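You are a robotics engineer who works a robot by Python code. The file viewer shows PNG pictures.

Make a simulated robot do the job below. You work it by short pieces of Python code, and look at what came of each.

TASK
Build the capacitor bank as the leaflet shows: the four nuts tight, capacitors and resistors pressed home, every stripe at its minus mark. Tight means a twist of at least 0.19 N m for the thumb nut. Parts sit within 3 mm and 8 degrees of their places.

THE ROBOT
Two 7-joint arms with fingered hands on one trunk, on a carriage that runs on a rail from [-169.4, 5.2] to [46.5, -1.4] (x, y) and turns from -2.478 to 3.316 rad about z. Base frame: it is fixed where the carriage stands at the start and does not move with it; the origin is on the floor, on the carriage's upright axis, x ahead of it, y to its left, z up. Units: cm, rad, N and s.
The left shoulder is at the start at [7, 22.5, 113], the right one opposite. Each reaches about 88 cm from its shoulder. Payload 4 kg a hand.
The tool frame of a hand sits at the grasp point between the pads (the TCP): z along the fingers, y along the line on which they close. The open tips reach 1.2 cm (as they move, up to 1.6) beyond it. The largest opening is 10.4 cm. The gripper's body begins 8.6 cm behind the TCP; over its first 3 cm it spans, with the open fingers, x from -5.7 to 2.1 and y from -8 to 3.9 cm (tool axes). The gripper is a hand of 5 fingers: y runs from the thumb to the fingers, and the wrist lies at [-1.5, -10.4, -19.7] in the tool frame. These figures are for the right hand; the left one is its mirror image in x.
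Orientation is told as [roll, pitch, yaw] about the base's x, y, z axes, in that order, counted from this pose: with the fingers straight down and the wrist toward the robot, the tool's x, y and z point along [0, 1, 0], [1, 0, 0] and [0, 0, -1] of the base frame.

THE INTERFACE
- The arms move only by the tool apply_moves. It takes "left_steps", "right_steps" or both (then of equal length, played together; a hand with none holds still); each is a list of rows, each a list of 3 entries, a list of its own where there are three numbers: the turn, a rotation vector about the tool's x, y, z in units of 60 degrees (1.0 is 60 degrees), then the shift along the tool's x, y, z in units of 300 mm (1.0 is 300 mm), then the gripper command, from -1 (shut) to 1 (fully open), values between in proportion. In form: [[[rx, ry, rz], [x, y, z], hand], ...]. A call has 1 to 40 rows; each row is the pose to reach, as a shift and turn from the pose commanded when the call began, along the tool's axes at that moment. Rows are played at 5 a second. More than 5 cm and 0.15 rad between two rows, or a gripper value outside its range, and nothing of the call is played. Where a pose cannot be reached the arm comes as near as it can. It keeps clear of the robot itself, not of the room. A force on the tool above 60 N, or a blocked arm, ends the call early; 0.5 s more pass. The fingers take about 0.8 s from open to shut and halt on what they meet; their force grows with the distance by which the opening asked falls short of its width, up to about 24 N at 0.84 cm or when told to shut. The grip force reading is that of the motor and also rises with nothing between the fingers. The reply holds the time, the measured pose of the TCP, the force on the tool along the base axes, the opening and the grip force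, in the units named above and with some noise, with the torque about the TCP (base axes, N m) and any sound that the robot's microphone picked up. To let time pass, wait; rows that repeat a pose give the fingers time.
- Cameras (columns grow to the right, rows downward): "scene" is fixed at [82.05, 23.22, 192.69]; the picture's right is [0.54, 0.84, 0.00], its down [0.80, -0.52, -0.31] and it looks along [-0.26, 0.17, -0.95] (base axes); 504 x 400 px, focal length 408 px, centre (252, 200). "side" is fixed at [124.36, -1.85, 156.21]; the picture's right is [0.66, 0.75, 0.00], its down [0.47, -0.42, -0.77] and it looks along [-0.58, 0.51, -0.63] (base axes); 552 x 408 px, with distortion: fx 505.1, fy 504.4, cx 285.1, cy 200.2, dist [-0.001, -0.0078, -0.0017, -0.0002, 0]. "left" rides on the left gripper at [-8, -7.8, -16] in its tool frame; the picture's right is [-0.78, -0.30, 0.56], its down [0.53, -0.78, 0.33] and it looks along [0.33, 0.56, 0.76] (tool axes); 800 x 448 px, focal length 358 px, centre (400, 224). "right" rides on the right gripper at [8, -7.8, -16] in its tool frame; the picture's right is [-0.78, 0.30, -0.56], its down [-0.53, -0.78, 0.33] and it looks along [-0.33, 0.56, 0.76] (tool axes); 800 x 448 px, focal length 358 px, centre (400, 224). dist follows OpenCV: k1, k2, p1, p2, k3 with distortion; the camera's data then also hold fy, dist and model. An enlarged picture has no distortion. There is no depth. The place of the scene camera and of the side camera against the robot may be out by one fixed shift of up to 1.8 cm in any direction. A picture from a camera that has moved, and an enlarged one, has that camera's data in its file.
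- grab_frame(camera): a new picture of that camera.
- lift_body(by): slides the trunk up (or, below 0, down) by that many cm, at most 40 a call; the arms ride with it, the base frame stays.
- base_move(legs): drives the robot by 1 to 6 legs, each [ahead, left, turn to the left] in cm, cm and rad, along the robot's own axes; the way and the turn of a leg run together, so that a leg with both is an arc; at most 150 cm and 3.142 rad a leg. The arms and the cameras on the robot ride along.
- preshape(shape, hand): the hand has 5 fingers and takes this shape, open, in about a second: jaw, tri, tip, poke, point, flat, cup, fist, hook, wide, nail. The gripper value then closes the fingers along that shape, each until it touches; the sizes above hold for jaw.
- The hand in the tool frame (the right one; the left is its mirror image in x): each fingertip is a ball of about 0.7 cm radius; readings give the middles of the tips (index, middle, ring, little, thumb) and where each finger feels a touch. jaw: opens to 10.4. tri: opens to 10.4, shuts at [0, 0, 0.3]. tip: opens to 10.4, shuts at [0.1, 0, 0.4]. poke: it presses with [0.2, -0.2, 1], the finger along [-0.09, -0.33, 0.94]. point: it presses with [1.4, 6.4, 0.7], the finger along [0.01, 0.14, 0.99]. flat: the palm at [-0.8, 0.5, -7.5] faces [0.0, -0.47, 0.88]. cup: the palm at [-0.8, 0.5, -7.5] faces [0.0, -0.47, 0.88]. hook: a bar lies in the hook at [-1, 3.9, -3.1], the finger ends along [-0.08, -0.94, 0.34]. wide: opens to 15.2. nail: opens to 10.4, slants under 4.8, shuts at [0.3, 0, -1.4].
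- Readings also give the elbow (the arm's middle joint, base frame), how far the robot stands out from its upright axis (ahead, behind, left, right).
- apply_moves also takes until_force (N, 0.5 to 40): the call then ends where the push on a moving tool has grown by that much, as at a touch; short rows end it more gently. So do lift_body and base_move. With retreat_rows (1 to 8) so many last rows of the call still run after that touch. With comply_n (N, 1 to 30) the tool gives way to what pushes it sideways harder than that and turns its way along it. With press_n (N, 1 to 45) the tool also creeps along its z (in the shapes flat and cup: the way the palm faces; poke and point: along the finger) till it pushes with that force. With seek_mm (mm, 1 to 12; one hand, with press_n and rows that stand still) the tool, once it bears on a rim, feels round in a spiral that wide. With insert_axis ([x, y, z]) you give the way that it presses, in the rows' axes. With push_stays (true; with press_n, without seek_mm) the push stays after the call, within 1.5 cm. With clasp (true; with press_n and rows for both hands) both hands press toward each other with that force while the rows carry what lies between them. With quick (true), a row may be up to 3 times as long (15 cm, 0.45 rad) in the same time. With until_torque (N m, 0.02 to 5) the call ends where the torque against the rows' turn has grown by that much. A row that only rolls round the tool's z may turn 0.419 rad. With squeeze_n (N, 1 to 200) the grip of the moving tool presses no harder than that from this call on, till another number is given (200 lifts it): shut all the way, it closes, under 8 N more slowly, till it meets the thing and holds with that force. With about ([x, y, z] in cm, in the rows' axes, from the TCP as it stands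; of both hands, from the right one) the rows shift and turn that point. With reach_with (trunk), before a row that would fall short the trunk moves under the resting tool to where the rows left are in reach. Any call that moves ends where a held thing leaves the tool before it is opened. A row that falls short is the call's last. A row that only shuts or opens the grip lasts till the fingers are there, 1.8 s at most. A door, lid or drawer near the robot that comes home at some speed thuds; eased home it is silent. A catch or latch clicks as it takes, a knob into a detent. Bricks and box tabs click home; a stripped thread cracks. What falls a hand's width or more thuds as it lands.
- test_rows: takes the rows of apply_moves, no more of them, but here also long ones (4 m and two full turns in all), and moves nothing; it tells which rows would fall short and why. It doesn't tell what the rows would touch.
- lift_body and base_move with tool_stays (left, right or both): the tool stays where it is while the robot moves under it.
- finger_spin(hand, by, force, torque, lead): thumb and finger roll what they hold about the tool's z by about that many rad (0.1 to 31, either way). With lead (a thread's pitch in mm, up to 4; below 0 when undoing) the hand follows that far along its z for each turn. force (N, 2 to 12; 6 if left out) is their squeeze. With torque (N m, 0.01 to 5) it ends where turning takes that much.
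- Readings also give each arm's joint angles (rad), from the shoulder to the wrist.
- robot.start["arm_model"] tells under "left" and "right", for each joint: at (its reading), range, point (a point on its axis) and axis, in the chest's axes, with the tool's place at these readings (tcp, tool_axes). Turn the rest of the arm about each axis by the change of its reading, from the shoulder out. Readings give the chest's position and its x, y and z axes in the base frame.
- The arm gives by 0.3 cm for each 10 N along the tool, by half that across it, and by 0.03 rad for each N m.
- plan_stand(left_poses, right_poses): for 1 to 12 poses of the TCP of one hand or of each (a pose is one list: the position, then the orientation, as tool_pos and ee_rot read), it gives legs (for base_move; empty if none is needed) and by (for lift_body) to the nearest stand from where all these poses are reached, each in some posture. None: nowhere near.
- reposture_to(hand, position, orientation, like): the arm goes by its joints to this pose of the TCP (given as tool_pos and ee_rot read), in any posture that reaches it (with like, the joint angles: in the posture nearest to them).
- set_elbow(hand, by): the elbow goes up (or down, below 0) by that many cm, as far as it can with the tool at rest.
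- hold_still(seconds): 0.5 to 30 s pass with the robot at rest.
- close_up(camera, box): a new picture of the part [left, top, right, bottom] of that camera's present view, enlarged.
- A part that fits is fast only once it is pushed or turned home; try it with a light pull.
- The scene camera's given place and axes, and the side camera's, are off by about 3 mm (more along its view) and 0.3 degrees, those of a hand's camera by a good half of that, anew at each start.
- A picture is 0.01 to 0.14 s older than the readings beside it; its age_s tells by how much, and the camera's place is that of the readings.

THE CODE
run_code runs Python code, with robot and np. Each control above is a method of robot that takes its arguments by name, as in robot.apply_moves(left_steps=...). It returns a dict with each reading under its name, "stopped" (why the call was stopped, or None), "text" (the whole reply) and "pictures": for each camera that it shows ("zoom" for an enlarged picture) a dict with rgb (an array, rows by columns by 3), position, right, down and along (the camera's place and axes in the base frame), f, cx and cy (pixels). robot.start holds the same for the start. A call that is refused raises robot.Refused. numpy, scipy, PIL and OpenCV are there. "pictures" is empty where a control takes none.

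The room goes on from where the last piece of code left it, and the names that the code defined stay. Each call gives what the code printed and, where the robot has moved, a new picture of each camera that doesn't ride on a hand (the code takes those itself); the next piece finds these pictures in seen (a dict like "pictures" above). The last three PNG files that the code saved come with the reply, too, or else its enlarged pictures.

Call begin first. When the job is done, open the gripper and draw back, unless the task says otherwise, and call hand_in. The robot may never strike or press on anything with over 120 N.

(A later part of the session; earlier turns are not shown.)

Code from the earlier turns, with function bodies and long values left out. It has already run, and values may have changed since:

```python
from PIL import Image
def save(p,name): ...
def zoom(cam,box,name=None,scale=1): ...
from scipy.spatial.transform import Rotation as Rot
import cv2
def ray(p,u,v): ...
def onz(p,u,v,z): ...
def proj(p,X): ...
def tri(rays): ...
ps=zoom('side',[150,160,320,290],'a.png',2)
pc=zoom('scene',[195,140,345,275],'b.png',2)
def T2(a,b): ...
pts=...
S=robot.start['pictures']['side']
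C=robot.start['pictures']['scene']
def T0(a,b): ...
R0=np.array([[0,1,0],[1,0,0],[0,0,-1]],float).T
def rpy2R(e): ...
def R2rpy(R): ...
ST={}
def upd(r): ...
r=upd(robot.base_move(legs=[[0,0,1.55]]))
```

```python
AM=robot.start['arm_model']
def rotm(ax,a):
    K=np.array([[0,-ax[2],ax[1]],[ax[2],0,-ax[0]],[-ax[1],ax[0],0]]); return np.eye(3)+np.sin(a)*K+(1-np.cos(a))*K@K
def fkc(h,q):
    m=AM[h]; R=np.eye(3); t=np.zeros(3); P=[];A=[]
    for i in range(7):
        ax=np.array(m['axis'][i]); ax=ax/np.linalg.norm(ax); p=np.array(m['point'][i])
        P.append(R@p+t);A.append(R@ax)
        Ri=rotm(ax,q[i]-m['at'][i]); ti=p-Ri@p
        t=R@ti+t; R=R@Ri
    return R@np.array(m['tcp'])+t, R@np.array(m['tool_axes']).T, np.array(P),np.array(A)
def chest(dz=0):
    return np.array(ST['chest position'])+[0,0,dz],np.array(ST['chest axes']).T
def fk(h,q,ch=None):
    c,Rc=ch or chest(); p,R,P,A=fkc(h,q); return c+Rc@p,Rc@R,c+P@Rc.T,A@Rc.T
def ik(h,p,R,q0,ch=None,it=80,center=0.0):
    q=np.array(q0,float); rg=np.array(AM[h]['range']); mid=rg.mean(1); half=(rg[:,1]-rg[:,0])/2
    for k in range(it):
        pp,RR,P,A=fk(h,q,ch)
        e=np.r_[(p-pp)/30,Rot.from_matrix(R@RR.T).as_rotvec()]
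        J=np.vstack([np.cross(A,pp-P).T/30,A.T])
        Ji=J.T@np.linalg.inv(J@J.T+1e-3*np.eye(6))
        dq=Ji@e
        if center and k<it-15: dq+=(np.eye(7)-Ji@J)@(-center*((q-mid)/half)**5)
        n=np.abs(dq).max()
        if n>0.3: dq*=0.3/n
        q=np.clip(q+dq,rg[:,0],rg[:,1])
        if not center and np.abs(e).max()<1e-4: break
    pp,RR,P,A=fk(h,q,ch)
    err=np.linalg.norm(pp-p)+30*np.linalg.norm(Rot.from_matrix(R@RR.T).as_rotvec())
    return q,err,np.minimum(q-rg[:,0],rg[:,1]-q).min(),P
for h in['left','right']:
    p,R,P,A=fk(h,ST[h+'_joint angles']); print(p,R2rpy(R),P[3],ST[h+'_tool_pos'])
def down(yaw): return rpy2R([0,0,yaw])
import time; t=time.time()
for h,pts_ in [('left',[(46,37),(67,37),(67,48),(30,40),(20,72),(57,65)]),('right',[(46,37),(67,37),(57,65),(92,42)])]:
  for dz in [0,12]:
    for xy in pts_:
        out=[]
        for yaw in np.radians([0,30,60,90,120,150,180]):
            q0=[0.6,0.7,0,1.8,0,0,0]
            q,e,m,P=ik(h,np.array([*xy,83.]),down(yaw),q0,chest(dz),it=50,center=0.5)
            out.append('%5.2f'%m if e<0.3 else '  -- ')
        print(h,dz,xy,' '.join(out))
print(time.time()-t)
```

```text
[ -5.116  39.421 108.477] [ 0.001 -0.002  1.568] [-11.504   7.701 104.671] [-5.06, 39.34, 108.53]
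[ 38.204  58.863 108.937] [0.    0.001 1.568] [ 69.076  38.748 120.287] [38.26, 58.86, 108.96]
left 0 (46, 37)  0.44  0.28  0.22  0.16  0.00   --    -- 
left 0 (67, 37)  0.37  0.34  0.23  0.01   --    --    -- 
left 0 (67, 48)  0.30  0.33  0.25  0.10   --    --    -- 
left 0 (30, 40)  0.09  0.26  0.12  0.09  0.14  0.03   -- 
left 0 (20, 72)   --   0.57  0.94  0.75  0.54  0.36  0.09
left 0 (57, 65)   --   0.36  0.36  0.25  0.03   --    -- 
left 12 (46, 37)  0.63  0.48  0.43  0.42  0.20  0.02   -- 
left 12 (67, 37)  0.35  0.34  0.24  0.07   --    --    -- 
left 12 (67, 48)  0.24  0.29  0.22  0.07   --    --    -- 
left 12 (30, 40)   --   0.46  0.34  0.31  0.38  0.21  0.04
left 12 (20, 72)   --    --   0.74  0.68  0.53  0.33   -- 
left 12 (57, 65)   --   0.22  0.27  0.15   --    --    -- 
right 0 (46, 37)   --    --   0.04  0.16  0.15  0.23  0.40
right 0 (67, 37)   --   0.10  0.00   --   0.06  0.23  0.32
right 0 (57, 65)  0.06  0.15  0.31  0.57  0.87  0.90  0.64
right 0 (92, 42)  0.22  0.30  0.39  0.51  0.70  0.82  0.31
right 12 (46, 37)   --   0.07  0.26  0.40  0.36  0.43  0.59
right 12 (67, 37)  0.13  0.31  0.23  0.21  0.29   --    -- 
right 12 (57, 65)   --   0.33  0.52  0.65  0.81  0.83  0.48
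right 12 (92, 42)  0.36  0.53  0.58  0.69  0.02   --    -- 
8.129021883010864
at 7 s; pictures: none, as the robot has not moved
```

```python
r=upd(robot.lift_body(by=12))
GR={'left':1.0,'right':1.0}
def pose(h): return np.array(ST[h+'_tool_pos'],float),rpy2R(ST[h+'_ee_rot'])
def brief(r,h):
    s='t=%.1f %s p=%s rpy=%s F=%s T=%s w=%.2f ff=%.1f'%(ST['time'],h,ST[h+'_tool_pos'],ST[h+'_ee_rot'],ST[h+'_contact_force'],ST[h+'_torque'],ST[h+'_gripper_width'],ST[h+'_finger_force'])
    if r.get('stopped'): s+=' STOP:'+str(r['stopped'])
    known=('time','left_','right_','trunk travel','robot x','stands out','chest')
    ex=[l for l in r['text'].split('\n') if not l.startswith(known) or 'touch' in l]
    if ex: s+=' | '+' / '.join(ex)
    print(s)
def rowsto(p0,Rr0,way,step=3.5,astep=0.12):
    # way: list of (p,R,grip[,n]); absolute poses -> rows relative to (p0,Rr0)
    rows=[];pp,Rp=p0,Rr0
    for w in way:
        p,R,g=w[:3]; p=np.asarray(p,float)
        rv=Rot.from_matrix(Rp.T@R).as_rotvec()
        n=w[3] if len(w)>3 else 1
        n=max(n,int(np.ceil(np.linalg.norm(p-pp)/step)),int(np.ceil(np.linalg.norm(rv)/astep)))
        for i in range(1,n+1):
            s=i/n; pi=pp+(p-pp)*s; Ri=Rp@Rot.from_rotvec(rv*s).as_matrix()
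            rows.append([(Rot.from_matrix(Rr0.T@Ri).as_rotvec()/(np.pi/3)).tolist(),(Rr0.T@(pi-p0)/30).tolist(),float(g)])
        pp,Rp=p,R
    return rows
L=[]
for i in range(6):
    r=upd(robot.hold_still(seconds=0.5)); L.append(r['left_tool_pos']+r['left_ee_rot']+r['left_contact_force'])
print(np.array(L)); print(r['text']); print(r.keys())
```

```text
[[ -5.01   39.45  120.56   -0.002   0.      1.568  -0.4    -0.4    -0.8  ]
 [ -5.15   39.36  120.44   -0.002   0.      1.568   0.6     0.5     0.5  ]
 [ -5.15   39.36  120.44   -0.002   0.      1.568   0.2     0.8     1.3  ]
 [ -5.15   39.36  120.44   -0.002   0.      1.568   0.1     0.4    -0.8  ]
 [ -5.15   39.36  120.45   -0.002   0.      1.568  -0.4    -0.9    -0.3  ]
 [ -5.15   39.36  120.45   -0.002   0.      1.568  -0.3    -0.2    -0.1  ]]
time: 12.5
left_tool_pos: [-5.15, 39.36, 120.45]
left_ee_rot: [-0.002, 0.0, 1.568]
left_contact_force: [-0.3, -0.2, -0.1]
left_mean force: [-0.03, -0.18, 0.21]
left_torque: [0.01, 0.02, 0.05]
left_gripper_width: 10.37
left_finger_force: 0.1
left_shape: jaw
left_fingertips: [[-0.65, 5.78, 0.32], [1.05, 5.94, 0.39], [2.75, 6.05, 0.0], [4.35, 5.72, -1.86], [-0.03, -5.92, 0.27]]
left_joint angles: [0.049, 1.288, 0.733, 1.979, 1.4, -1.768, 0.216]
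left_elbow: [-11.52, 7.48, 116.87]
right_tool_pos: [38.11, 58.76, 120.95]
right_ee_rot: [0.0, 0.001, 1.569]
right_contact_force: [0.0, -0.3, 0.1]
right_mean force: [0.1, 0.38, -0.22]
right_torque: [-0.02, 0.02, -0.01]
right_gripper_width: 10.35
right_finger_force: 0.0
right_shape: jaw
right_fingertips: [[0.64, 5.75, 0.28], [-1.08, 5.91, 0.44], [-2.85, 5.93, 0.0], [-4.34, 5.7, -1.92], [-0.09, -5.96, 0.17]]
right_joint angles: [1.778, 0.131, -1.368, 1.407, -2.021, 1.63, -1.923]
right_elbow: [68.96, 38.64, 132.25]
trunk travel left (down, up): [-74.5, 19.5]
robot x, y, heading: [43.7, -1.26, 1.571]
stands out: [67.8, 22.8, 235.8, 31.7]
chest position: [43.97, -1.32, 124.78]
chest axes: [[0.0028, 1.0, 0.0], [-1.0, 0.0028, 0.0], [0.0, 0.0, 1.0]]
dict_keys(['stopped', 'text', 'time', 'left_tool_pos', 'left_ee_rot', 'left_contact_force', 'left_mean force', 'left_torque', 'left_gripper_width', 'left_finger_force', 'left_shape', 'left_fingertips', 'left_joint angles', 'left_elbow', 'right_tool_pos', 'right_ee_rot', 'right_contact_force', 'right_mean force', 'right_torque', 'right_gripper_width', 'right_finger_force', 'right_shape', 'right_fingertips', 'right_joint angles', 'right_elbow', 'trunk travel left (down, up)', 'robot x, y, heading', 'stands out', 'chest position', 'chest axes', 'pictures'])
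at 13 s; pictures: scene, side
```

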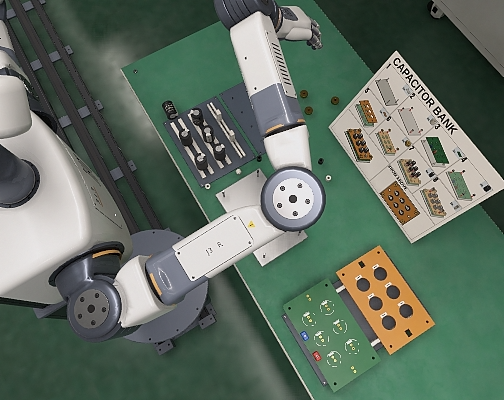

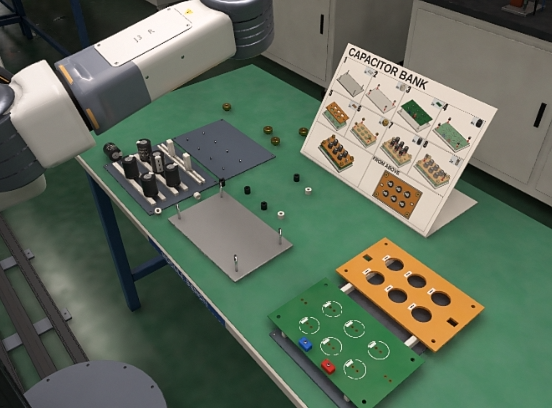

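```python
def mv(h,way,quiet=False,step=3.5,astep=0.12,**kw):
    p0,Rr0=pose(h)
    rows=rowsto(p0,Rr0,way,step,astep)
    assert len(rows)<=40,len(rows)
    r=upd(robot.apply_moves(**{h+'_steps':rows},**kw)); GR[h]=way[-1][2]
    if not quiet or r['stopped']: brief(r,h)
    return r
def go(h,p=None,R=None,g=None,fine=False,**kw):
    p0,Rr0=pose(h)
    p=p0 if p is None else np.asarray(p,float); R=Rr0 if R is None else R; g=GR[h] if g is None else g
    q=kw.pop('quiet',False)
    r=mv(h,[(p,R,g)],quiet=q or fine,**kw)
    if fine and not r['stopped']:
        for i in range(3):
            r=upd(robot.hold_still(seconds=0.5))
            p1,R1=pose(h)
            if np.linalg.norm(p1-p)<0.025 and np.linalg.norm(Rot.from_matrix(R1.T@R).as_rotvec())<0.004: break
            if np.linalg.norm(p1-p)>1: break
            r=mv(h,[(p,R,g)],quiet=True)
        if not q: brief(r,h)
    return r
def test(h,way,**kw):
    p0,Rr0=pose(h); r=robot.test_rows(**{h+'_steps':rowsto(p0,Rr0,way,**kw)}); print(r['text']); return r
def joints(h):
    q=np.array(ST[h+'_joint angles']); rg=np.array(AM[h]['range']); print(h,'q',q,'margin',np.minimum(q-rg[:,0],rg[:,1]-q).round(2),'elbow',ST[h+'_elbow'],'chest z',ST['chest position'][2])
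def grab(h,name=None,scale=1):
    p=robot.grab_frame(camera=h)['pictures'][h]
    if name:
        im=Image.fromarray(np.asarray(p['rgb']).astype(np.uint8))
        if scale!=1: im=im.resize((int(im.width*scale),int(im.height*scale)),Image.LANCZOS)
        im.save(name)
    return p
D=np.radians
go('right',[100,28,108],down(D(90))); joints('right')
go('left',[45,48,100],down(D(45))); joints('left')
r=upd(robot.preshape(shape='tip',hand='left')); print(r['left_fingertips'],r['left_gripper_width'])
p1=grab('left','a.png',1.5)
```

```text
t=16.8 right p=[93.19, 31.18, 109.63] rpy=[0.002, 0.001, 1.569] F=[0.1, 0.1, 0.4] T=[-0.03, -0.02, -0.02] w=10.39 ff=0.0 | right hand out of reach, approached as far as the arm can: row 19 (row 19: joint 7 at its end (1 is at the shoulder); short by 0.9 cm and 0.0 rad) / right joints allow a turn about the tool's z of: [1.571, 0.0]
right q [ 1.592  2.135 -1.417  2.241 -1.548  1.07  -3.014] margin [ 1.38  0.43  1.15  0.27  1.31  0.94 -0.01] elbow [95.88, -11.13, 124.56] chest z 124.48
t=20.8 left p=[44.96, 47.96, 99.88] rpy=[0.004, 0.009, 0.783] F=[0.0, 0.0, 0.0] T=[-0.01, 0.0, -0.01] w=10.37 ff=0.0 | left joints allow a turn about the tool's z of: [3.491, -2.269]
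left q [ 0.892  0.4   -0.948  1.988  0.789 -1.48   0.417] margin [2.04 0.8  1.62 0.53 2.07 0.53 2.58] elbow [9.69, 31.16, 105.49] chest z 124.69
[[-0.04, 5.81, 0.19], [0.89, -0.29, -4.25], [2.63, -0.76, -5.04], [3.72, -0.85, -5.62], [-0.03, -5.92, 0.27]] 9.79
at 22 s; pictures: scene, side, a.png
```

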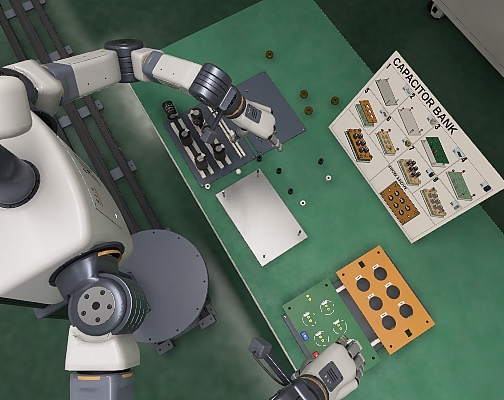

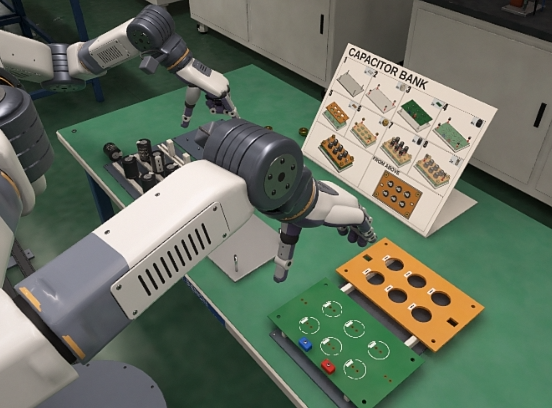

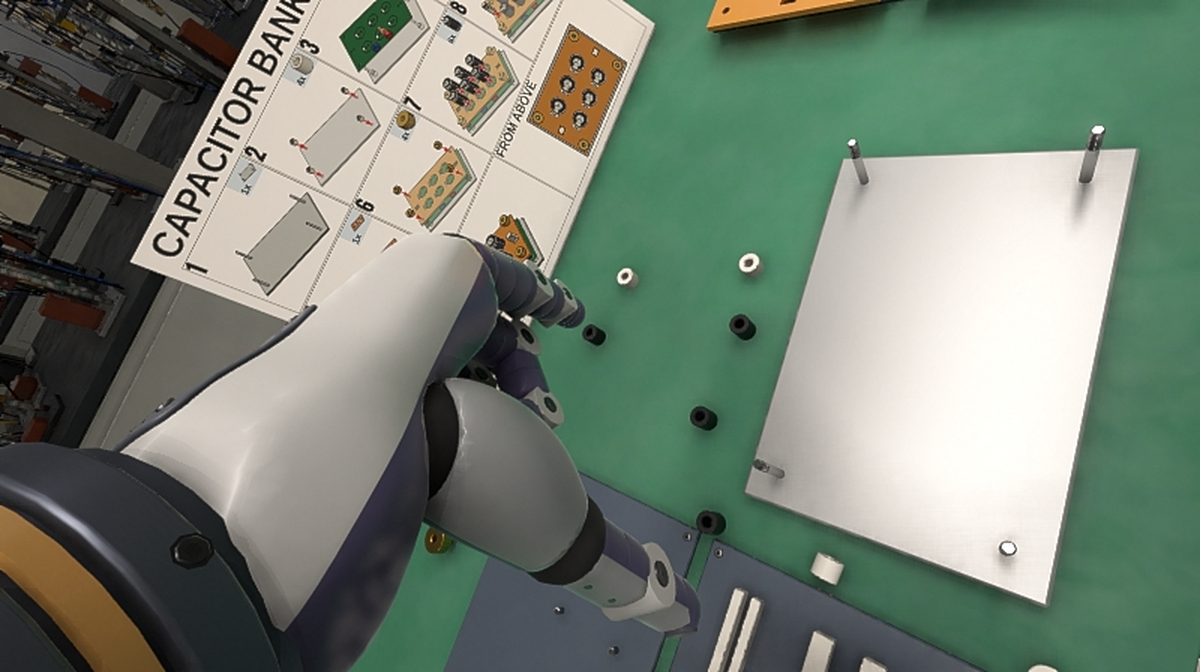

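```python
q,e,m,P=ik('right',np.array([92,33,112.]),down(D(110)),[0.6,0.7,0,1.8,0,0,0],center=0.5); print(q,e,m,P[3])
q2,e,m,P=ik('right',np.array([92,33,112.]),down(D(110)),[0.9,0.4,0.9,2,-0.8,-1.48,-0.4],center=0.5); print(q2,e,m,P[3])
q3,e,m,P=ik('right',np.array([92,33,112.]),down(D(110)),[0.9,0.4,-0.9,2,0.8,-1.48,0.4],center=0.5); print(q3,e,m,P[3])
def look(h,X,half=None,z=6,name=None,scale=1,full=None):
    p=full or grab(h)
    H,W=p['rgb'].shape[:2]
    u,v=proj(p,X)
    w=W/z;hh=H/z
    l=np.clip(u-w/2,0,W-w);t=np.clip(v-hh/2,0,H-hh)
    return zoom(h,[l,t,l+w,t+hh],name,scale)
pz=look('left',[57,54,82],z=5,name='a.png'); print({kk:vv for kk,vv in pz.items() if kk!='rgb'})
pz=look('left',[42.5,47,82],z=4,name='b.png')
```

```text
[-0.535  1.069  1.167  2.106  1.594 -1.629 -0.204] 3.559447324150622e-14 0.3778010967591481 [ 97.119  -1.273 111.612]
[ 2.327  0.046  1.814  2.107 -1.678 -1.463 -2.399] 6.804043155773685e-15 0.40675273176482474 [ 69.999  30.596 147.603]
[ 1.523  2.032 -1.309  2.106  1.877 -1.124 -0.289] 2.5346996537836702e-14 0.4072254142016387 [ 97.705  -7.816 125.851]
{'position': array([ 45.3 ,  36.81, 116.02]), 'right': array([ 0.335, -0.76 , -0.557]), 'down': array([-0.93 , -0.171, -0.326]), 'along': array([ 0.152,  0.627, -0.763]), 'f': 1781.1, 'cx': -53.0, 'cy': 348.4, 'age_s': 0.09}
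at 26 s; pictures: a.png, b.png
```

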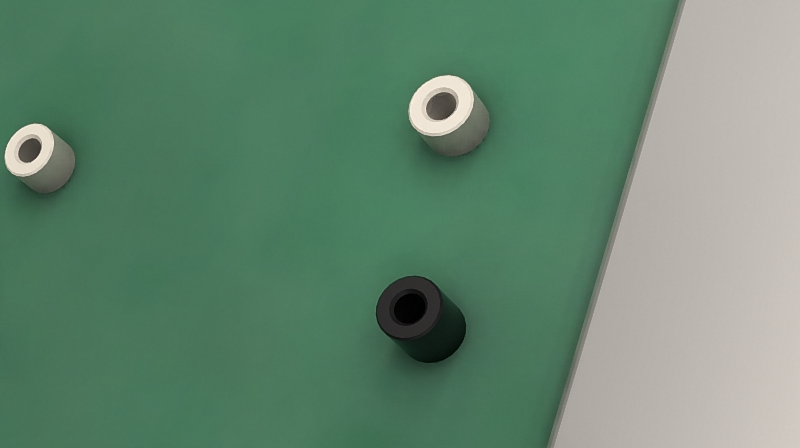

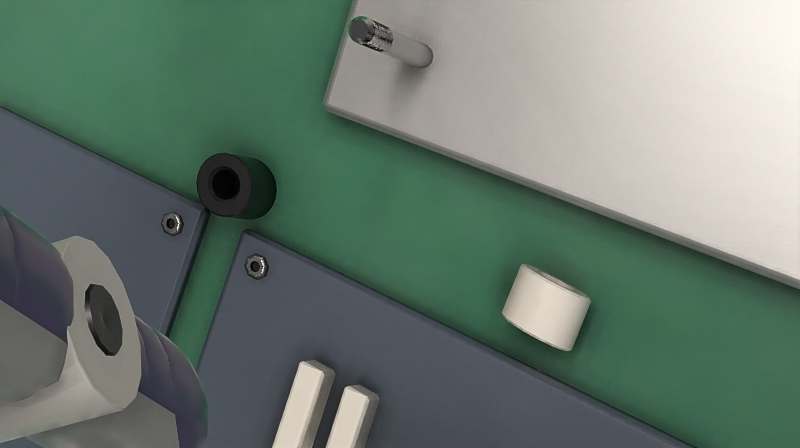

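```python
try:
    r=upd(robot.reposture_to(hand='right',position=[92,31,112],orientation=[0,0,float(D(110))],like=[-0.535,1.069,1.167,2.106,1.594,-1.629,-0.204])); brief(r,'right'); joints('right')
except robot.Refused as e: print(e)
def gray(p): return cv2.cvtColor(np.asarray(p['rgb']).astype(np.uint8),cv2.COLOR_RGB2GRAY).astype(np.float32)
def find_white(p,X,dbg=None):
    g=cv2.GaussianBlur(gray(p),(0,0),0.8); u,v=proj(p,X); d=np.linalg.norm(np.array(X)-p['position']); s=p['f']/d
    R_=int(2.6*s); u0=int(max(0,u-R_));v0=int(max(0,v-R_)); sub=g[v0:int(v+R_),u0:int(u+R_)]
    best=None
    rgb=np.asarray(p['rgb']).astype(float)
    top=np.percentile(sub,99)
    for th in [0.93,0.9,0.86]:
        m=(sub>top*th).astype(np.uint8)
        cs,hi=cv2.findContours(m,cv2.RETR_CCOMP,cv2.CHAIN_APPROX_NONE)
        for i,c in enumerate(cs):
            if hi[0][i][3]<0 and hi[0][i][2]>=0 and len(c)>30:
                e=cv2.fitEllipse(c); a=max(e[1])/s
                if 1.1<a<1.8:
                    ar=cv2.contourArea(c)/(np.pi*e[1][0]*e[1][1]/4)
                    if abs(ar-1)<0.03: return np.array([e[0][0]+u0+0.5,e[0][1]+v0+0.5]),a
    return None,None
W={'w1':np.array([59.76,54.46,82.2]),'w2':np.array([57.48,65.16,82.2])}
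for k,X in W.items():
    pz=look('left',X,z=5); uv,a=find_white(pz,X); print(k,uv,a,proj(pz,X))
```

```text
t=35.0 right p=[92.03, 30.97, 112.04] rpy=[0.003, -0.003, 1.918] F=[0.6, 0.1, -0.8] T=[0.03, -0.01, 0.02] w=10.39 ff=0.0
right q [-0.78   1.049  1.342  2.14   1.667 -1.541 -0.229] margin [0.37 1.45 1.22 0.37 1.2  0.47 2.77] elbow [96.92, -4.92, 113.83] chest z 125.07
w1 [425.609 227.448] 1.4913188026682724 [399.985 223.605]
w2 [427.124 224.696] 1.3748269490199427 [399.383 222.687]
at 37 s; pictures: scene, side, 041_zoom.png, 043_zoom.png
```

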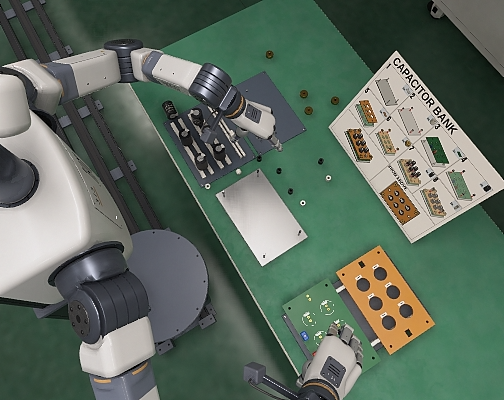

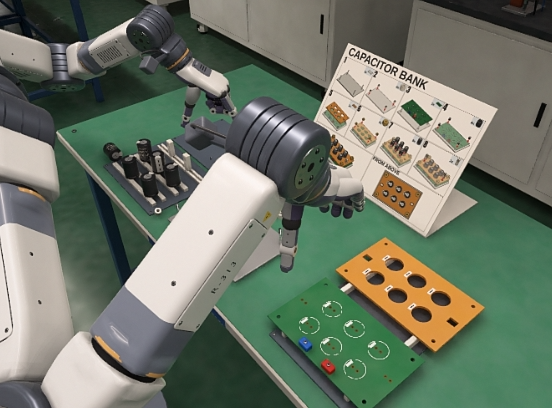

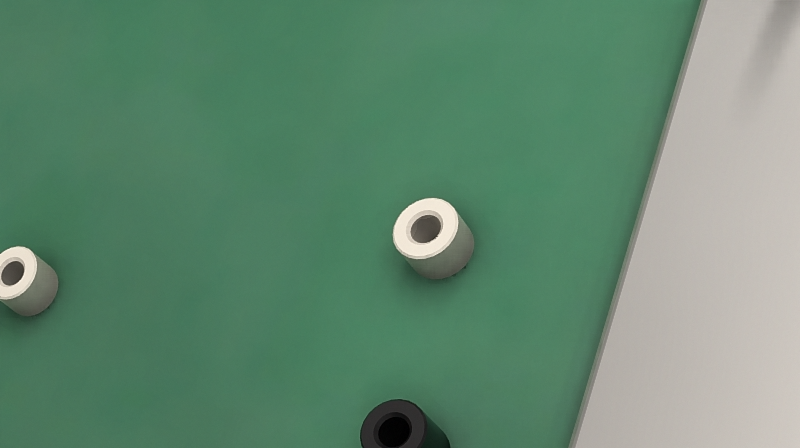

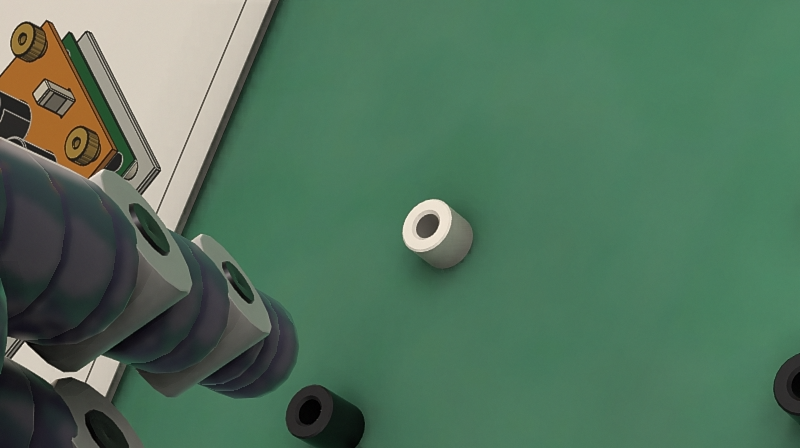

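```python
def meta(p): return {k:(np.array(v,float) if k in('position','right','down','along') else v) for k,v in p.items() if k!='rgb'}
OBS={'left':[],'right':[]}
def collect(h):
    full=grab(h); n=0
    for k,X in W.items():
        u,v=proj(full,X)
        if not(10<u<790 and 10<v<438): continue
        pz=look(h,X,z=5,full=full); uv,a=find_white(pz,X)
        if uv is not None: OBS[h].append((k,meta(pz),uv)); n+=1
    return n
poses=[((45,48,100),(0,0,45)),((50,55,96),(0,0,45)),((54,60,92),(0,0,45)),((55,58,94),(0,0,10)),((52,62,100),(0,0,0)),((48,58,98),(0,0,75)),((50,60,94),(0,0,90)),
 ((52,57,95),(20,0,60)),((52,58,95),(-15,0,50)),((52,58,96),(0,-20,40)),((50,56,95),(0,18,40)),((42,58,104),(0,0,30))]
for p,e in poses:
    r=go('left',p,rpy2R(D(e)),quiet=True); upd(robot.hold_still(seconds=0.6))
    print(p,e,collect('left'),ST['left_tool_pos'],[l for l in r['text'].split('\n') if 'reach' in l])
joints('left')
```

```text
(45, 48, 100) (0, 0, 45) 2 [45.05, 48.01, 99.76] []
(50, 55, 96) (0, 0, 45) 2 [49.97, 54.98, 95.94] []
(54, 60, 92) (0, 0, 45) 2 [54.16, 59.97, 92.03] []
(55, 58, 94) (0, 0, 10) 2 [54.81, 58.0, 93.97] []
(52, 62, 100) (0, 0, 0) 2 [52.0, 62.03, 100.23] []
(48, 58, 98) (0, 0, 75) 1 [47.89, 58.09, 97.94] []
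(50, 60, 94) (0, 0, 90) 1 [49.99, 60.06, 93.87] []
(52, 57, 95) (20, 0, 60) 1 [52.19, 56.8, 94.95] []
(52, 58, 95) (-15, 0, 50) 2 [51.9, 57.96, 95.04] []
(52, 58, 96) (0, -20, 40) 2 [52.04, 58.12, 96.13] []
(50, 56, 95) (0, 18, 40) 2 [49.93, 56.0, 94.86] []
(42, 58, 104) (0, 0, 30) 2 [42.14, 57.94, 103.99] []
left q [ 1.087  0.389 -0.892  1.569  1.155 -1.361 -0.122] margin [1.88 0.79 1.67 0.94 1.71 0.65 2.88] elbow [10.14, 34.87, 111.27] chest z 125.12
at 85 s; pictures: scene, side, 099_zoom.png, 103_zoom.png, 104_zoom.png
```

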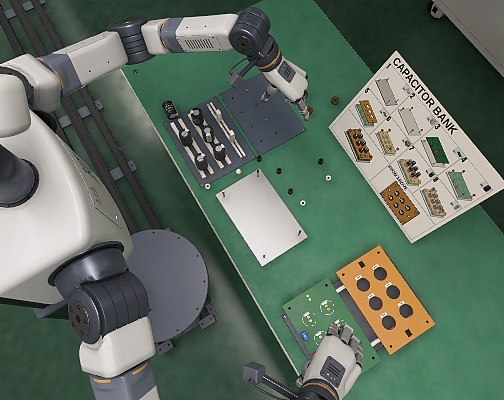

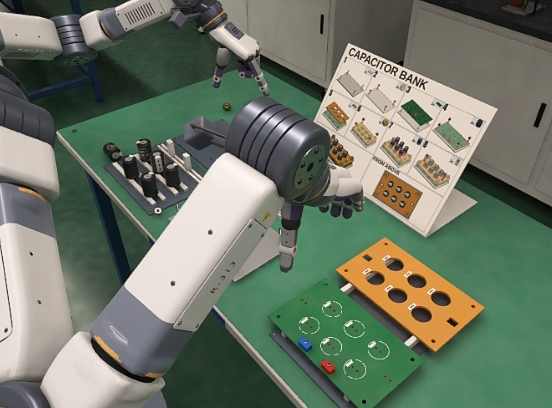

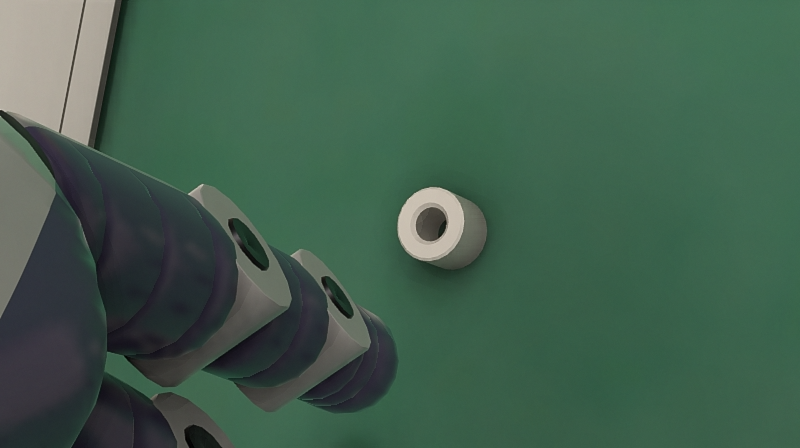

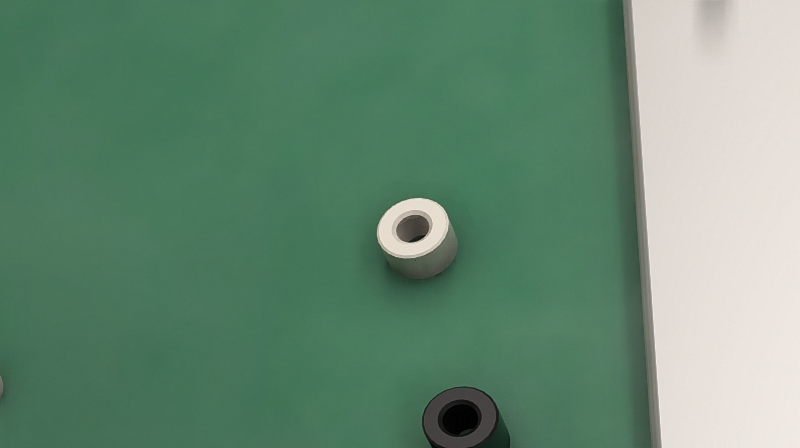

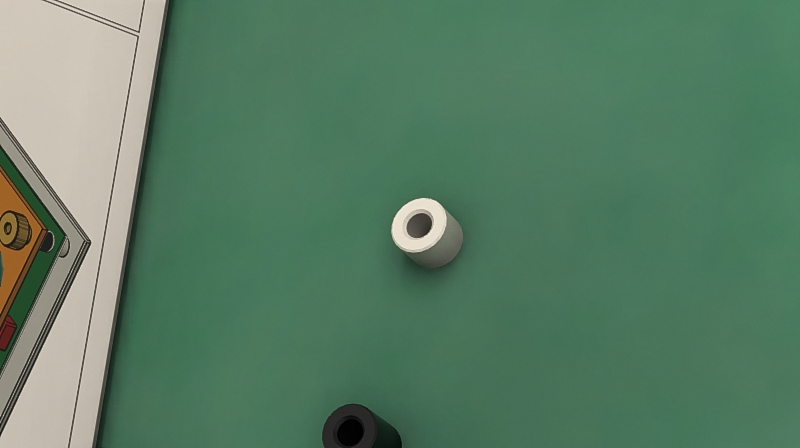

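```python
from scipy.optimize import least_squares
def corr(m,c):
    Rc=np.array([m['right'],m['down'],m['along']],float).T
    U,_,Vt=np.linalg.svd(Rc); Rc=U@Vt
    o=dict(m); o['position']=np.array(m['position'],float)+Rc@c[:3]; Rn=Rc@Rot.from_rotvec(c[3:6]).as_matrix()
    o['right'],o['down'],o['along']=Rn.T
    return o
def res(x,h='left'):
    out=[]
    for k,m,uv in OBS[h]:
        X=x[6:9] if k=='w1' else x[9:12]; mm=corr(m,x[:6])
        out+=list((proj(mm,X)-uv)*np.linalg.norm(X-mm['position'])/m['f'])
    return np.r_[out,x[:3]*0.01/0.2,x[3:6]*0.01/0.004]
s=least_squares(res,np.r_[np.zeros(6),W['w1'],W['w2']])
print(s.x[:3],np.degrees(s.x[3:6]),s.x[6:9],s.x[9:12]); print(s.fun[:-6].reshape(-1,2).T, s.fun[:-6].std())
print(np.sqrt(np.diag(np.linalg.inv(s.jac.T@s.jac)))*s.fun[:-6].std())
```

```text
[-0.165 -0.172 -0.475] [-0.17   0.152  0.283] [60.1   54.127 81.507] [57.808 64.81  81.621]
[[-0.024 -0.051  0.066  0.08  -0.066 -0.071  0.006 -0.001  0.013  0.009 -0.108  0.103 -0.024 -0.023 -0.02  -0.068  0.035  0.094  0.039  0.006  0.01 ]
 [ 0.09   0.093 -0.015 -0.038 -0.007  0.011 -0.012 -0.036  0.077  0.068  0.022 -0.035  0.045  0.103  0.089 -0.034 -0.055 -0.097 -0.059 -0.102 -0.099]] 0.06049544329737778
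[0.123 0.137 0.1   0.003 0.003 0.003 0.058 0.05  0.139 0.051 0.067 0.124]
at 85 s; pictures: none, as the robot has not moved
```

```python
def res2(x,h='left',ret=False):
    out=[]
    for k,m,uv in OBS[h]:
        X=x[6:9] if k=='w1' else x[9:12]; mm=corr(m,x[:6]); 
        d=X-mm['position']; zz=d@mm['along']; xn=np.array([d@mm['right'],d@mm['down']])/zz
        xn=xn*(1+x[12])*(1+x[13]*(xn@xn))
        out+=list((np.array([m['cx'],m['cy']])+m['f']*xn-uv)*np.linalg.norm(d)/m['f'])
    return np.r_[out,x[:3]*0.01/0.2,x[3:6]*0.01/0.004]
s=least_squares(res2,np.r_[np.zeros(6),W['w1'],W['w2'],0,0])
print(s.x[:3],np.degrees(s.x[3:6]),s.x[6:9],s.x[9:12],s.x[12:]); print(s.fun[:-6].reshape(-1,2).T, s.fun[:-6].std())
for i in range(5):
    r=upd(robot.hold_still(seconds=0.5))
    pz=look('left',W['w1'],z=5); uv,a=find_white(pz,W['w1']); print(r['left_tool_pos'],r['left_ee_rot'],pz['position'],np.round(pz['along'],4).tolist(),pz['cx'],pz['cy'],uv,onz(pz,*uv,82))
```

```text
[-0.083 -0.213 -0.   ] [-0.274 -0.049  0.223] [60.086 54.156 81.559] [57.784 64.839 81.617] [-0.018  0.01 ]
[[-0.052 -0.011  0.052  0.083 -0.03  -0.084 -0.01   0.002  0.006  0.009 -0.119  0.106 -0.028 -0.03  -0.025 -0.028  0.014  0.088  0.058 -0.002  0.006]
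 [ 0.077  0.106 -0.026 -0.039  0.015  0.011 -0.004 -0.045  0.079  0.055  0.019 -0.041  0.055  0.086  0.067 -0.01  -0.069 -0.099 -0.041 -0.107 -0.082]] 0.05831485971499669
[42.16, 57.94, 103.99] [0.002, 0.0, 0.525] [ 39.48  47.14 120.06] [0.313, 0.5684, -0.7609] -410.0 496.5 [412.758 227.133] [59.731 54.233 82.   ]
[42.16, 57.94, 103.99] [0.002, 0.0, 0.525] [ 39.48  47.14 120.06] [0.313, 0.5684, -0.7609] -410.0 496.5 [412.733 227.167] [59.731 54.233 82.   ]
[42.16, 57.94, 103.99] [0.002, 0.0, 0.525] [ 39.48  47.14 120.06] [0.313, 0.5684, -0.7609] -410.0 496.5 [412.725 227.165] [59.731 54.234 82.   ]
[42.16, 57.94, 103.99] [0.002, 0.0, 0.525] [ 39.48  47.14 120.06] [0.313, 0.5684, -0.7609] -410.0 496.5 [412.762 227.18 ] [59.73  54.233 82.   ]
[42.16, 57.94, 103.99] [0.002, 0.0, 0.525] [ 39.48  47.14 120.06] [0.313, 0.5684, -0.7609] -410.0 496.5 [412.781 227.2  ] [59.73  54.233 82.   ]
at 95 s; pictures: scene, side, 114_zoom.png, 117_zoom.png, 120_zoom.png
```

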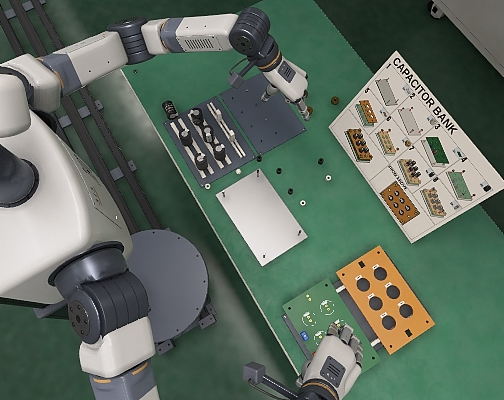

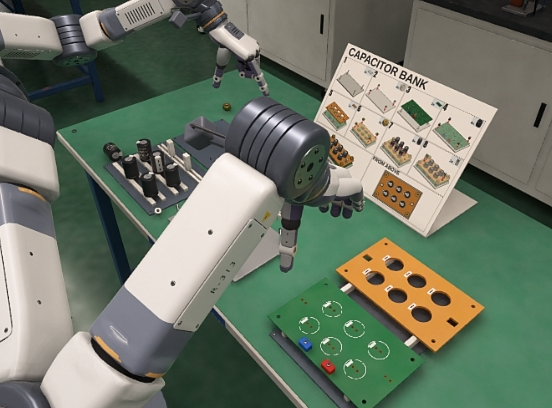

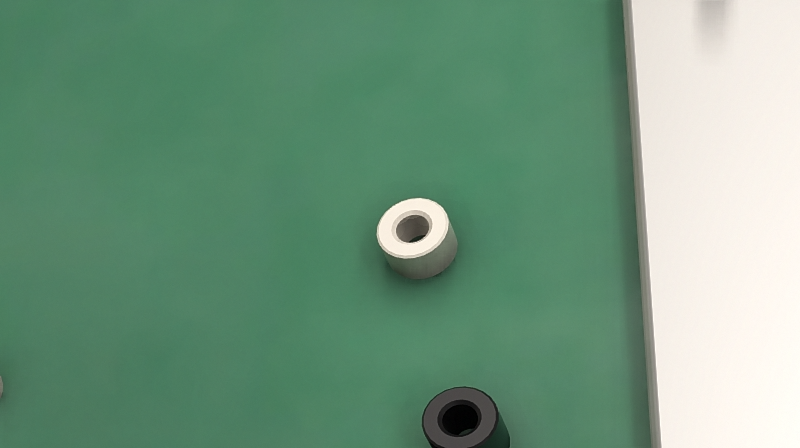

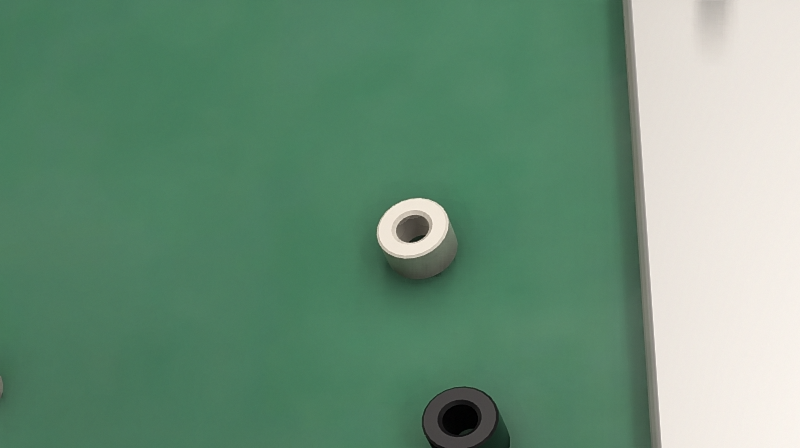

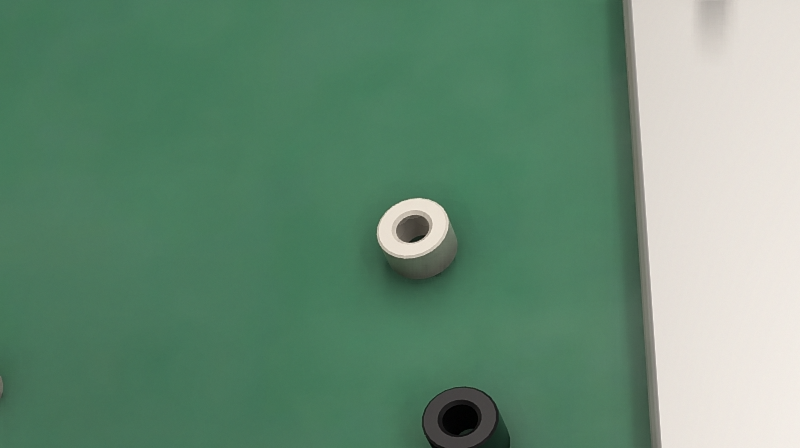

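```python
full=grab('left'); u,v=proj(full,W['w1']); box=[u-80,v-45,u+80,v+45]
for d in [(1,0,0),(-1,0,0),(0,1,0),(0,-1,0),(0,0,-1),(0,0,1),(1,0,0),(0,0,1)]:
    d=np.array(d)*2/30
    r=upd(robot.apply_moves(left_steps=[[[0,0,0],d.tolist(),1],[[0,0,0],d.tolist(),1],[[0,0,0],[0,0,0],1]]))
    a0=r['left_tool_pos']
    r=upd(robot.hold_still(seconds=0.5))
    pz=zoom('left',box); uv,a=find_white(pz,W['w1']); print(d*15,a0,r['left_tool_pos'],r['left_ee_rot'],uv,'cm/px %.3f'%(np.linalg.norm(pz['position']-W['w1'])/pz['f']),r['left_joint angles'],r['chest position'])
save(pz,'a.png')
```

```text
[1. 0. 0.] [42.12, 57.98, 103.97] [42.12, 57.97, 103.94] [0.002, 0.0, 0.525] [413.209 227.482] cm/px 0.024 [1.098, 0.398, -0.909, 1.567, 1.168, -1.349, -0.117] [44.0, -1.4, 124.93]
[-1.  0.  0.] [41.98, 57.87, 104.06] [42.01, 57.88, 104.1] [0.002, 0.0, 0.525] [406.698 224.964] cm/px 0.025 [1.096, 0.401, -0.906, 1.576, 1.168, -1.353, -0.115] [44.01, -1.41, 124.93]
[0. 1. 0.] [42.01, 58.0, 104.04] [41.96, 58.16, 104.08] [0.002, 0.0, 0.525] [412.761 223.825] cm/px 0.024 [1.096, 0.398, -0.904, 1.569, 1.166, -1.353, -0.119] [44.01, -1.43, 124.96]
[ 0. -1.  0.] [42.24, 57.9, 104.18] [42.2, 58.02, 104.13] [0.001, 0.0, 0.526] [414.549 233.475] cm/px 0.024 [1.098, 0.393, -0.902, 1.567, 1.164, -1.356, -0.117] [44.16, -1.39, 124.95]
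[ 0.  0. -1.] [42.25, 58.12, 104.01] [42.25, 58.11, 103.97] [0.001, 0.0, 0.526] [415.651 230.907] cm/px 0.024 [1.094, 0.391, -0.901, 1.566, 1.161, -1.354, -0.12] [44.19, -1.39, 124.95]
[0. 0. 1.] [42.26, 58.16, 103.98] [42.24, 58.2, 103.96] [0.001, 0.0, 0.526] [413.541 230.894] cm/px 0.024 [1.093, 0.391, -0.899, 1.567, 1.161, -1.358, -0.119] [44.18, -1.38, 124.95]
[1. 0. 0.] [42.16, 57.92, 104.01] [42.15, 57.97, 103.99] [0.001, 0.0, 0.526] [413.878 227.447] cm/px 0.024 [1.091, 0.393, -0.895, 1.567, 1.159, -1.358, -0.122] [44.18, -1.38, 124.95]
[0. 0. 1.] [42.16, 57.94, 104.04] [42.14, 57.97, 104.02] [0.001, 0.0, 0.526] [414.564 228.041] cm/px 0.025 [1.091, 0.391, -0.894, 1.567, 1.159, -1.36, -0.122] [44.18, -1.38, 124.95]
at 118 s; pictures: scene, side, a.png
```

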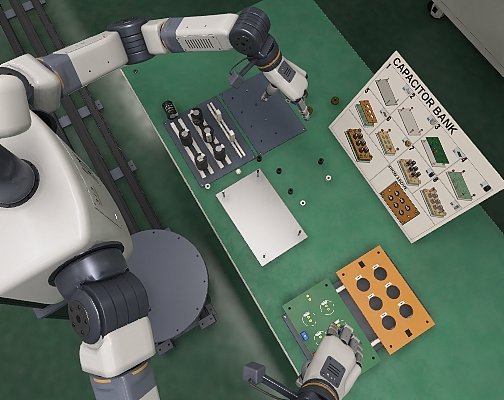

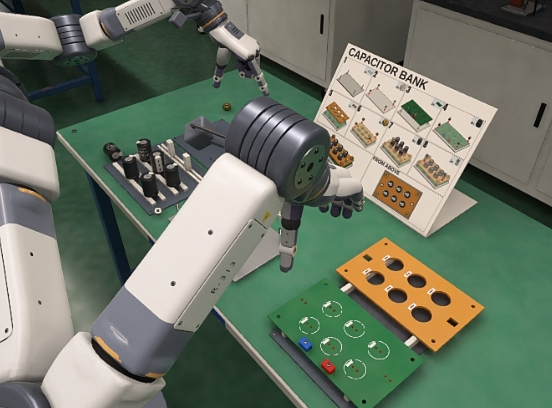

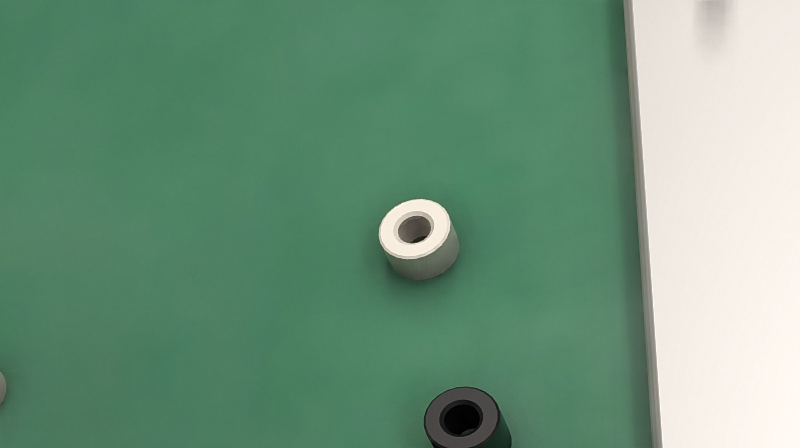

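```python
W={'w1':np.array([60.09,54.14,81.55]),'w2':np.array([57.8,64.82,81.6])}
poses=[((52,60,94),(0,0,-15)),((56,62,90),(0,0,0)),((57,63,88),(0,0,30)),((56,63,89),(0,0,60)),((55,62,90),(0,0,85)),((54,62,92),(25,0,85)),((55,61,91),(25,0,20)),((55,62,91),(-20,0,10)),
((55,62,91),(-20,-15,60)),((55,62,92),(0,-30,20)),((55,62,92),(0,25,20)),((55,60,93),(0,25,70)),((55,62,90),(0,0,45)),((50,56,98),(0,0,45))]
for p,e in poses:
    r=go('left',p,rpy2R(D(e)),quiet=True); upd(robot.hold_still(seconds=0.6))
    print(p,e,collect('left'),ST['left_tool_pos'],[l for l in r['text'].split('\n') if 'reach' in l])
def bundle(h,fs=False):
    O=OBS[h]; keys=[]; vi=[]
    for k,m,uv in O:
        key=tuple(m['position'])
        if not keys or np.abs(np.array(key)-keys[-1]).max()>0.1: keys.append(key)
        vi.append(len(keys)-1)
    n=len(keys)
    def f(x):
        out=[]; nu=x[13:].reshape(n,6)
        for (k,m,uv),i in zip(O,vi):
            X=x[6:9] if k=='w1' else x[9:12]; mm=corr(corr(m,x[:6]),np.r_[0,0,0,nu[i,3:]]); mm['position']=mm['position']+nu[i,:3]; mm['f']=m['f']*(1+x[12])
            out+=list((proj(mm,X)-uv)*np.linalg.norm(X-mm['position'])/m['f']/0.012)
        return np.r_[out,(nu[:,:3]/0.06).ravel(),(nu[:,3:]/0.0007).ravel(),x[:3]/0.25,x[3:6]/0.003,x[12]/(0.01 if fs else 1e-5)]
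    s=least_squares(f,np.r_[np.zeros(6),W['w1'],W['w2'],0,np.zeros(6*n)])
    sd=np.sqrt(np.diag(np.linalg.inv(s.jac.T@s.jac)))
    print(n,'dt',s.x[:3],'dr',np.degrees(s.x[3:6]),s.x[6:9],s.x[9:12],'fs',s.x[12],'chi2',2*s.cost,'dof',2*len(O)-6); print(sd[:13])
    return s.x
x=bundle('left'); x2=bundle('left',True); save(grab('left'),'a.png')
```

```text
(52, 60, 94) (0, 0, -15) 2 [51.9, 60.11, 94.15] []
(56, 62, 90) (0, 0, 0) 2 [56.03, 61.82, 89.81] []
(57, 63, 88) (0, 0, 30) 1 [57.02, 63.07, 88.04] []
(56, 63, 89) (0, 0, 60) 1 [56.1, 62.97, 88.94] []
(55, 62, 90) (0, 0, 85) 1 [54.81, 61.97, 90.16] []
(54, 62, 92) (25, 0, 85) 1 [54.12, 62.07, 91.8] []
(55, 61, 91) (25, 0, 20) 2 [55.04, 60.9, 91.05] []
(55, 62, 91) (-20, 0, 10) 2 [54.82, 61.89, 90.99] ['left hand out of reach, approached as far as the arm can: row 7 (row 7: joint 4 at its end (1 is at the shoulder); short by 0.2 cm and 0.105 rad)']
(55, 62, 91) (-20, -15, 60) 1 [55.17, 62.15, 91.07] []
(55, 62, 92) (0, -30, 20) 1 [54.99, 61.84, 91.88] []
(55, 62, 92) (0, 25, 20) 2 [54.95, 61.98, 92.03] ["left hand out of reach, approached as far as the arm can: row 8 (row 8: the arm would meet the robot's body; short by 0.0 cm and 0.07 rad)"]
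(55, 60, 93) (0, 25, 70) 2 [55.12, 61.08, 92.48] ['left hand out of reach, approached as far as the arm can: row 5 (row 5: joint 3, 7 at its end (1 is at the shoulder); short by 0.4 cm and 0.122 rad)']
(55, 62, 90) (0, 0, 45) 2 [54.96, 61.37, 92.34] ['left hand out of reach, approached as far as the arm can: row 1 (row 1: joint 3, 7 at its end (1 is at the shoulder); short by 0.3 cm and 0.052 rad)']
(50, 56, 98) (0, 0, 45) 2 [54.73, 61.35, 92.5] ['left hand out of reach, approached as far as the arm can: row 1 (row 1: joint 3, 7 at its end (1 is at the shoulder); short by 2.7 cm and 0.105 rad)']
26 dt [ 0.152  0.007 -0.265] dr [-0.089  0.124  0.153] [60.103 54.004 81.24 ] [57.828 64.709 81.255] fs -2.0109877910675462e-08 chi2 89.57082575533875 dof 80
[0.068 0.058 0.071 0.002 0.002 0.002 0.036 0.036 0.06  0.034 0.034 0.061 0.   ]
26 dt [ 0.149 -0.001 -0.221] dr [-0.099  0.115  0.146] [60.109 54.001 81.235] [57.83  64.719 81.245] fs -0.0024802457597978595 chi2 89.07132135358266 dof 80
[0.068 0.059 0.095 0.002 0.002 0.002 0.038 0.036 0.06  0.035 0.037 0.062 0.004]
at 178 s; pictures: scene, side, a.png
```

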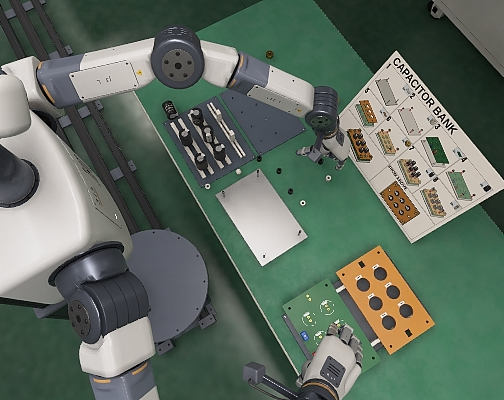

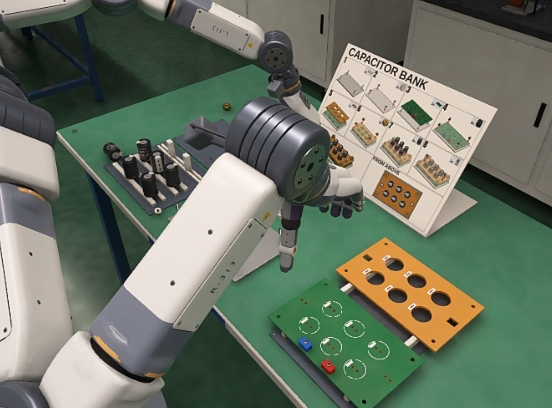

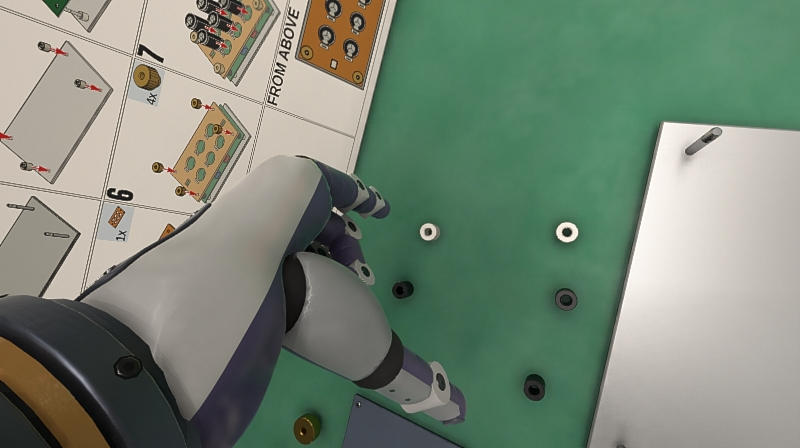

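```python
CAL={'left':x[:6].copy(),'right':np.zeros(6)}
joints('left'); print(ST['left_ee_rot'])
p0,Rr=pose('left')
for d in [(0,0,10),(0,-10,10),(-10,-15,15),(0,-20,15)]:
    print(d); test('left',[(p0+d,Rr,1)])
```

```text
left q [ 1.707 -0.302 -2.532  0.723 -0.581  0.798  3.025] margin [ 1.26  0.1   0.03  0.69  2.28  1.21 -0.02] elbow [32.85, 37.49, 127.63] chest z 124.97
[-0.022, 0.343, 0.76]
(0, 0, 10)
every row is in reach
left fingertips at the last pose, as now bent (base frame): [[58.7, 65.0, 100.4], [54.9, 62.9, 107.1], [53.8, 64.0, 107.9], [53.1, 64.9, 108.6], [50.6, 57.4, 104.4]]
(0, -10, 10)
left hand would fall short: row 1, 2, 3, 4, 5 (row 1: joint 3, 7 at its end (1 is at the shoulder); short by 2.0 cm and 0.017 rad; another posture of the arm reaches the last pose; with reach_with the robot looks for a place from which the rows are in reach)
left fingertips at the last pose, as now bent (base frame): [[58.7, 55.0, 100.4], [54.9, 52.9, 107.1], [53.8, 54.0, 107.9], [53.1, 54.9, 108.6], [50.6, 47.4, 104.4]]
(-10, -15, 15)
left hand would fall short: row 1, 2, 3, 4, 5, 6, 7 (row 1: joint 3, 7 at its end (1 is at the shoulder); short by 2.4 cm and 0.017 rad; another posture of the arm reaches the last pose; with reach_with the robot looks for a place from which the rows are in reach)
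left fingertips at the last pose, as now bent (base frame): [[48.7, 50.0, 105.4], [44.9, 47.9, 112.1], [43.8, 49.0, 112.9], [43.1, 49.8, 113.6], [40.6, 42.4, 109.4]]
(0, -20, 15)
left hand would fall short: row 1, 2, 3, 4, 5, 6, 7, 8 (row 1: joint 3, 7 at its end (1 is at the shoulder); short by 2.3 cm and 0.017 rad; another posture of the arm reaches the last pose; with reach_with the robot looks for a place from which the rows are in reach)
left fingertips at the last pose, as now bent (base frame): [[58.7, 45.0, 105.4], [54.9, 42.9, 112.1], [53.8, 44.0, 112.9], [53.1, 44.9, 113.6], [50.6, 37.4, 109.4]]
at 181 s; pictures: scene, side
```

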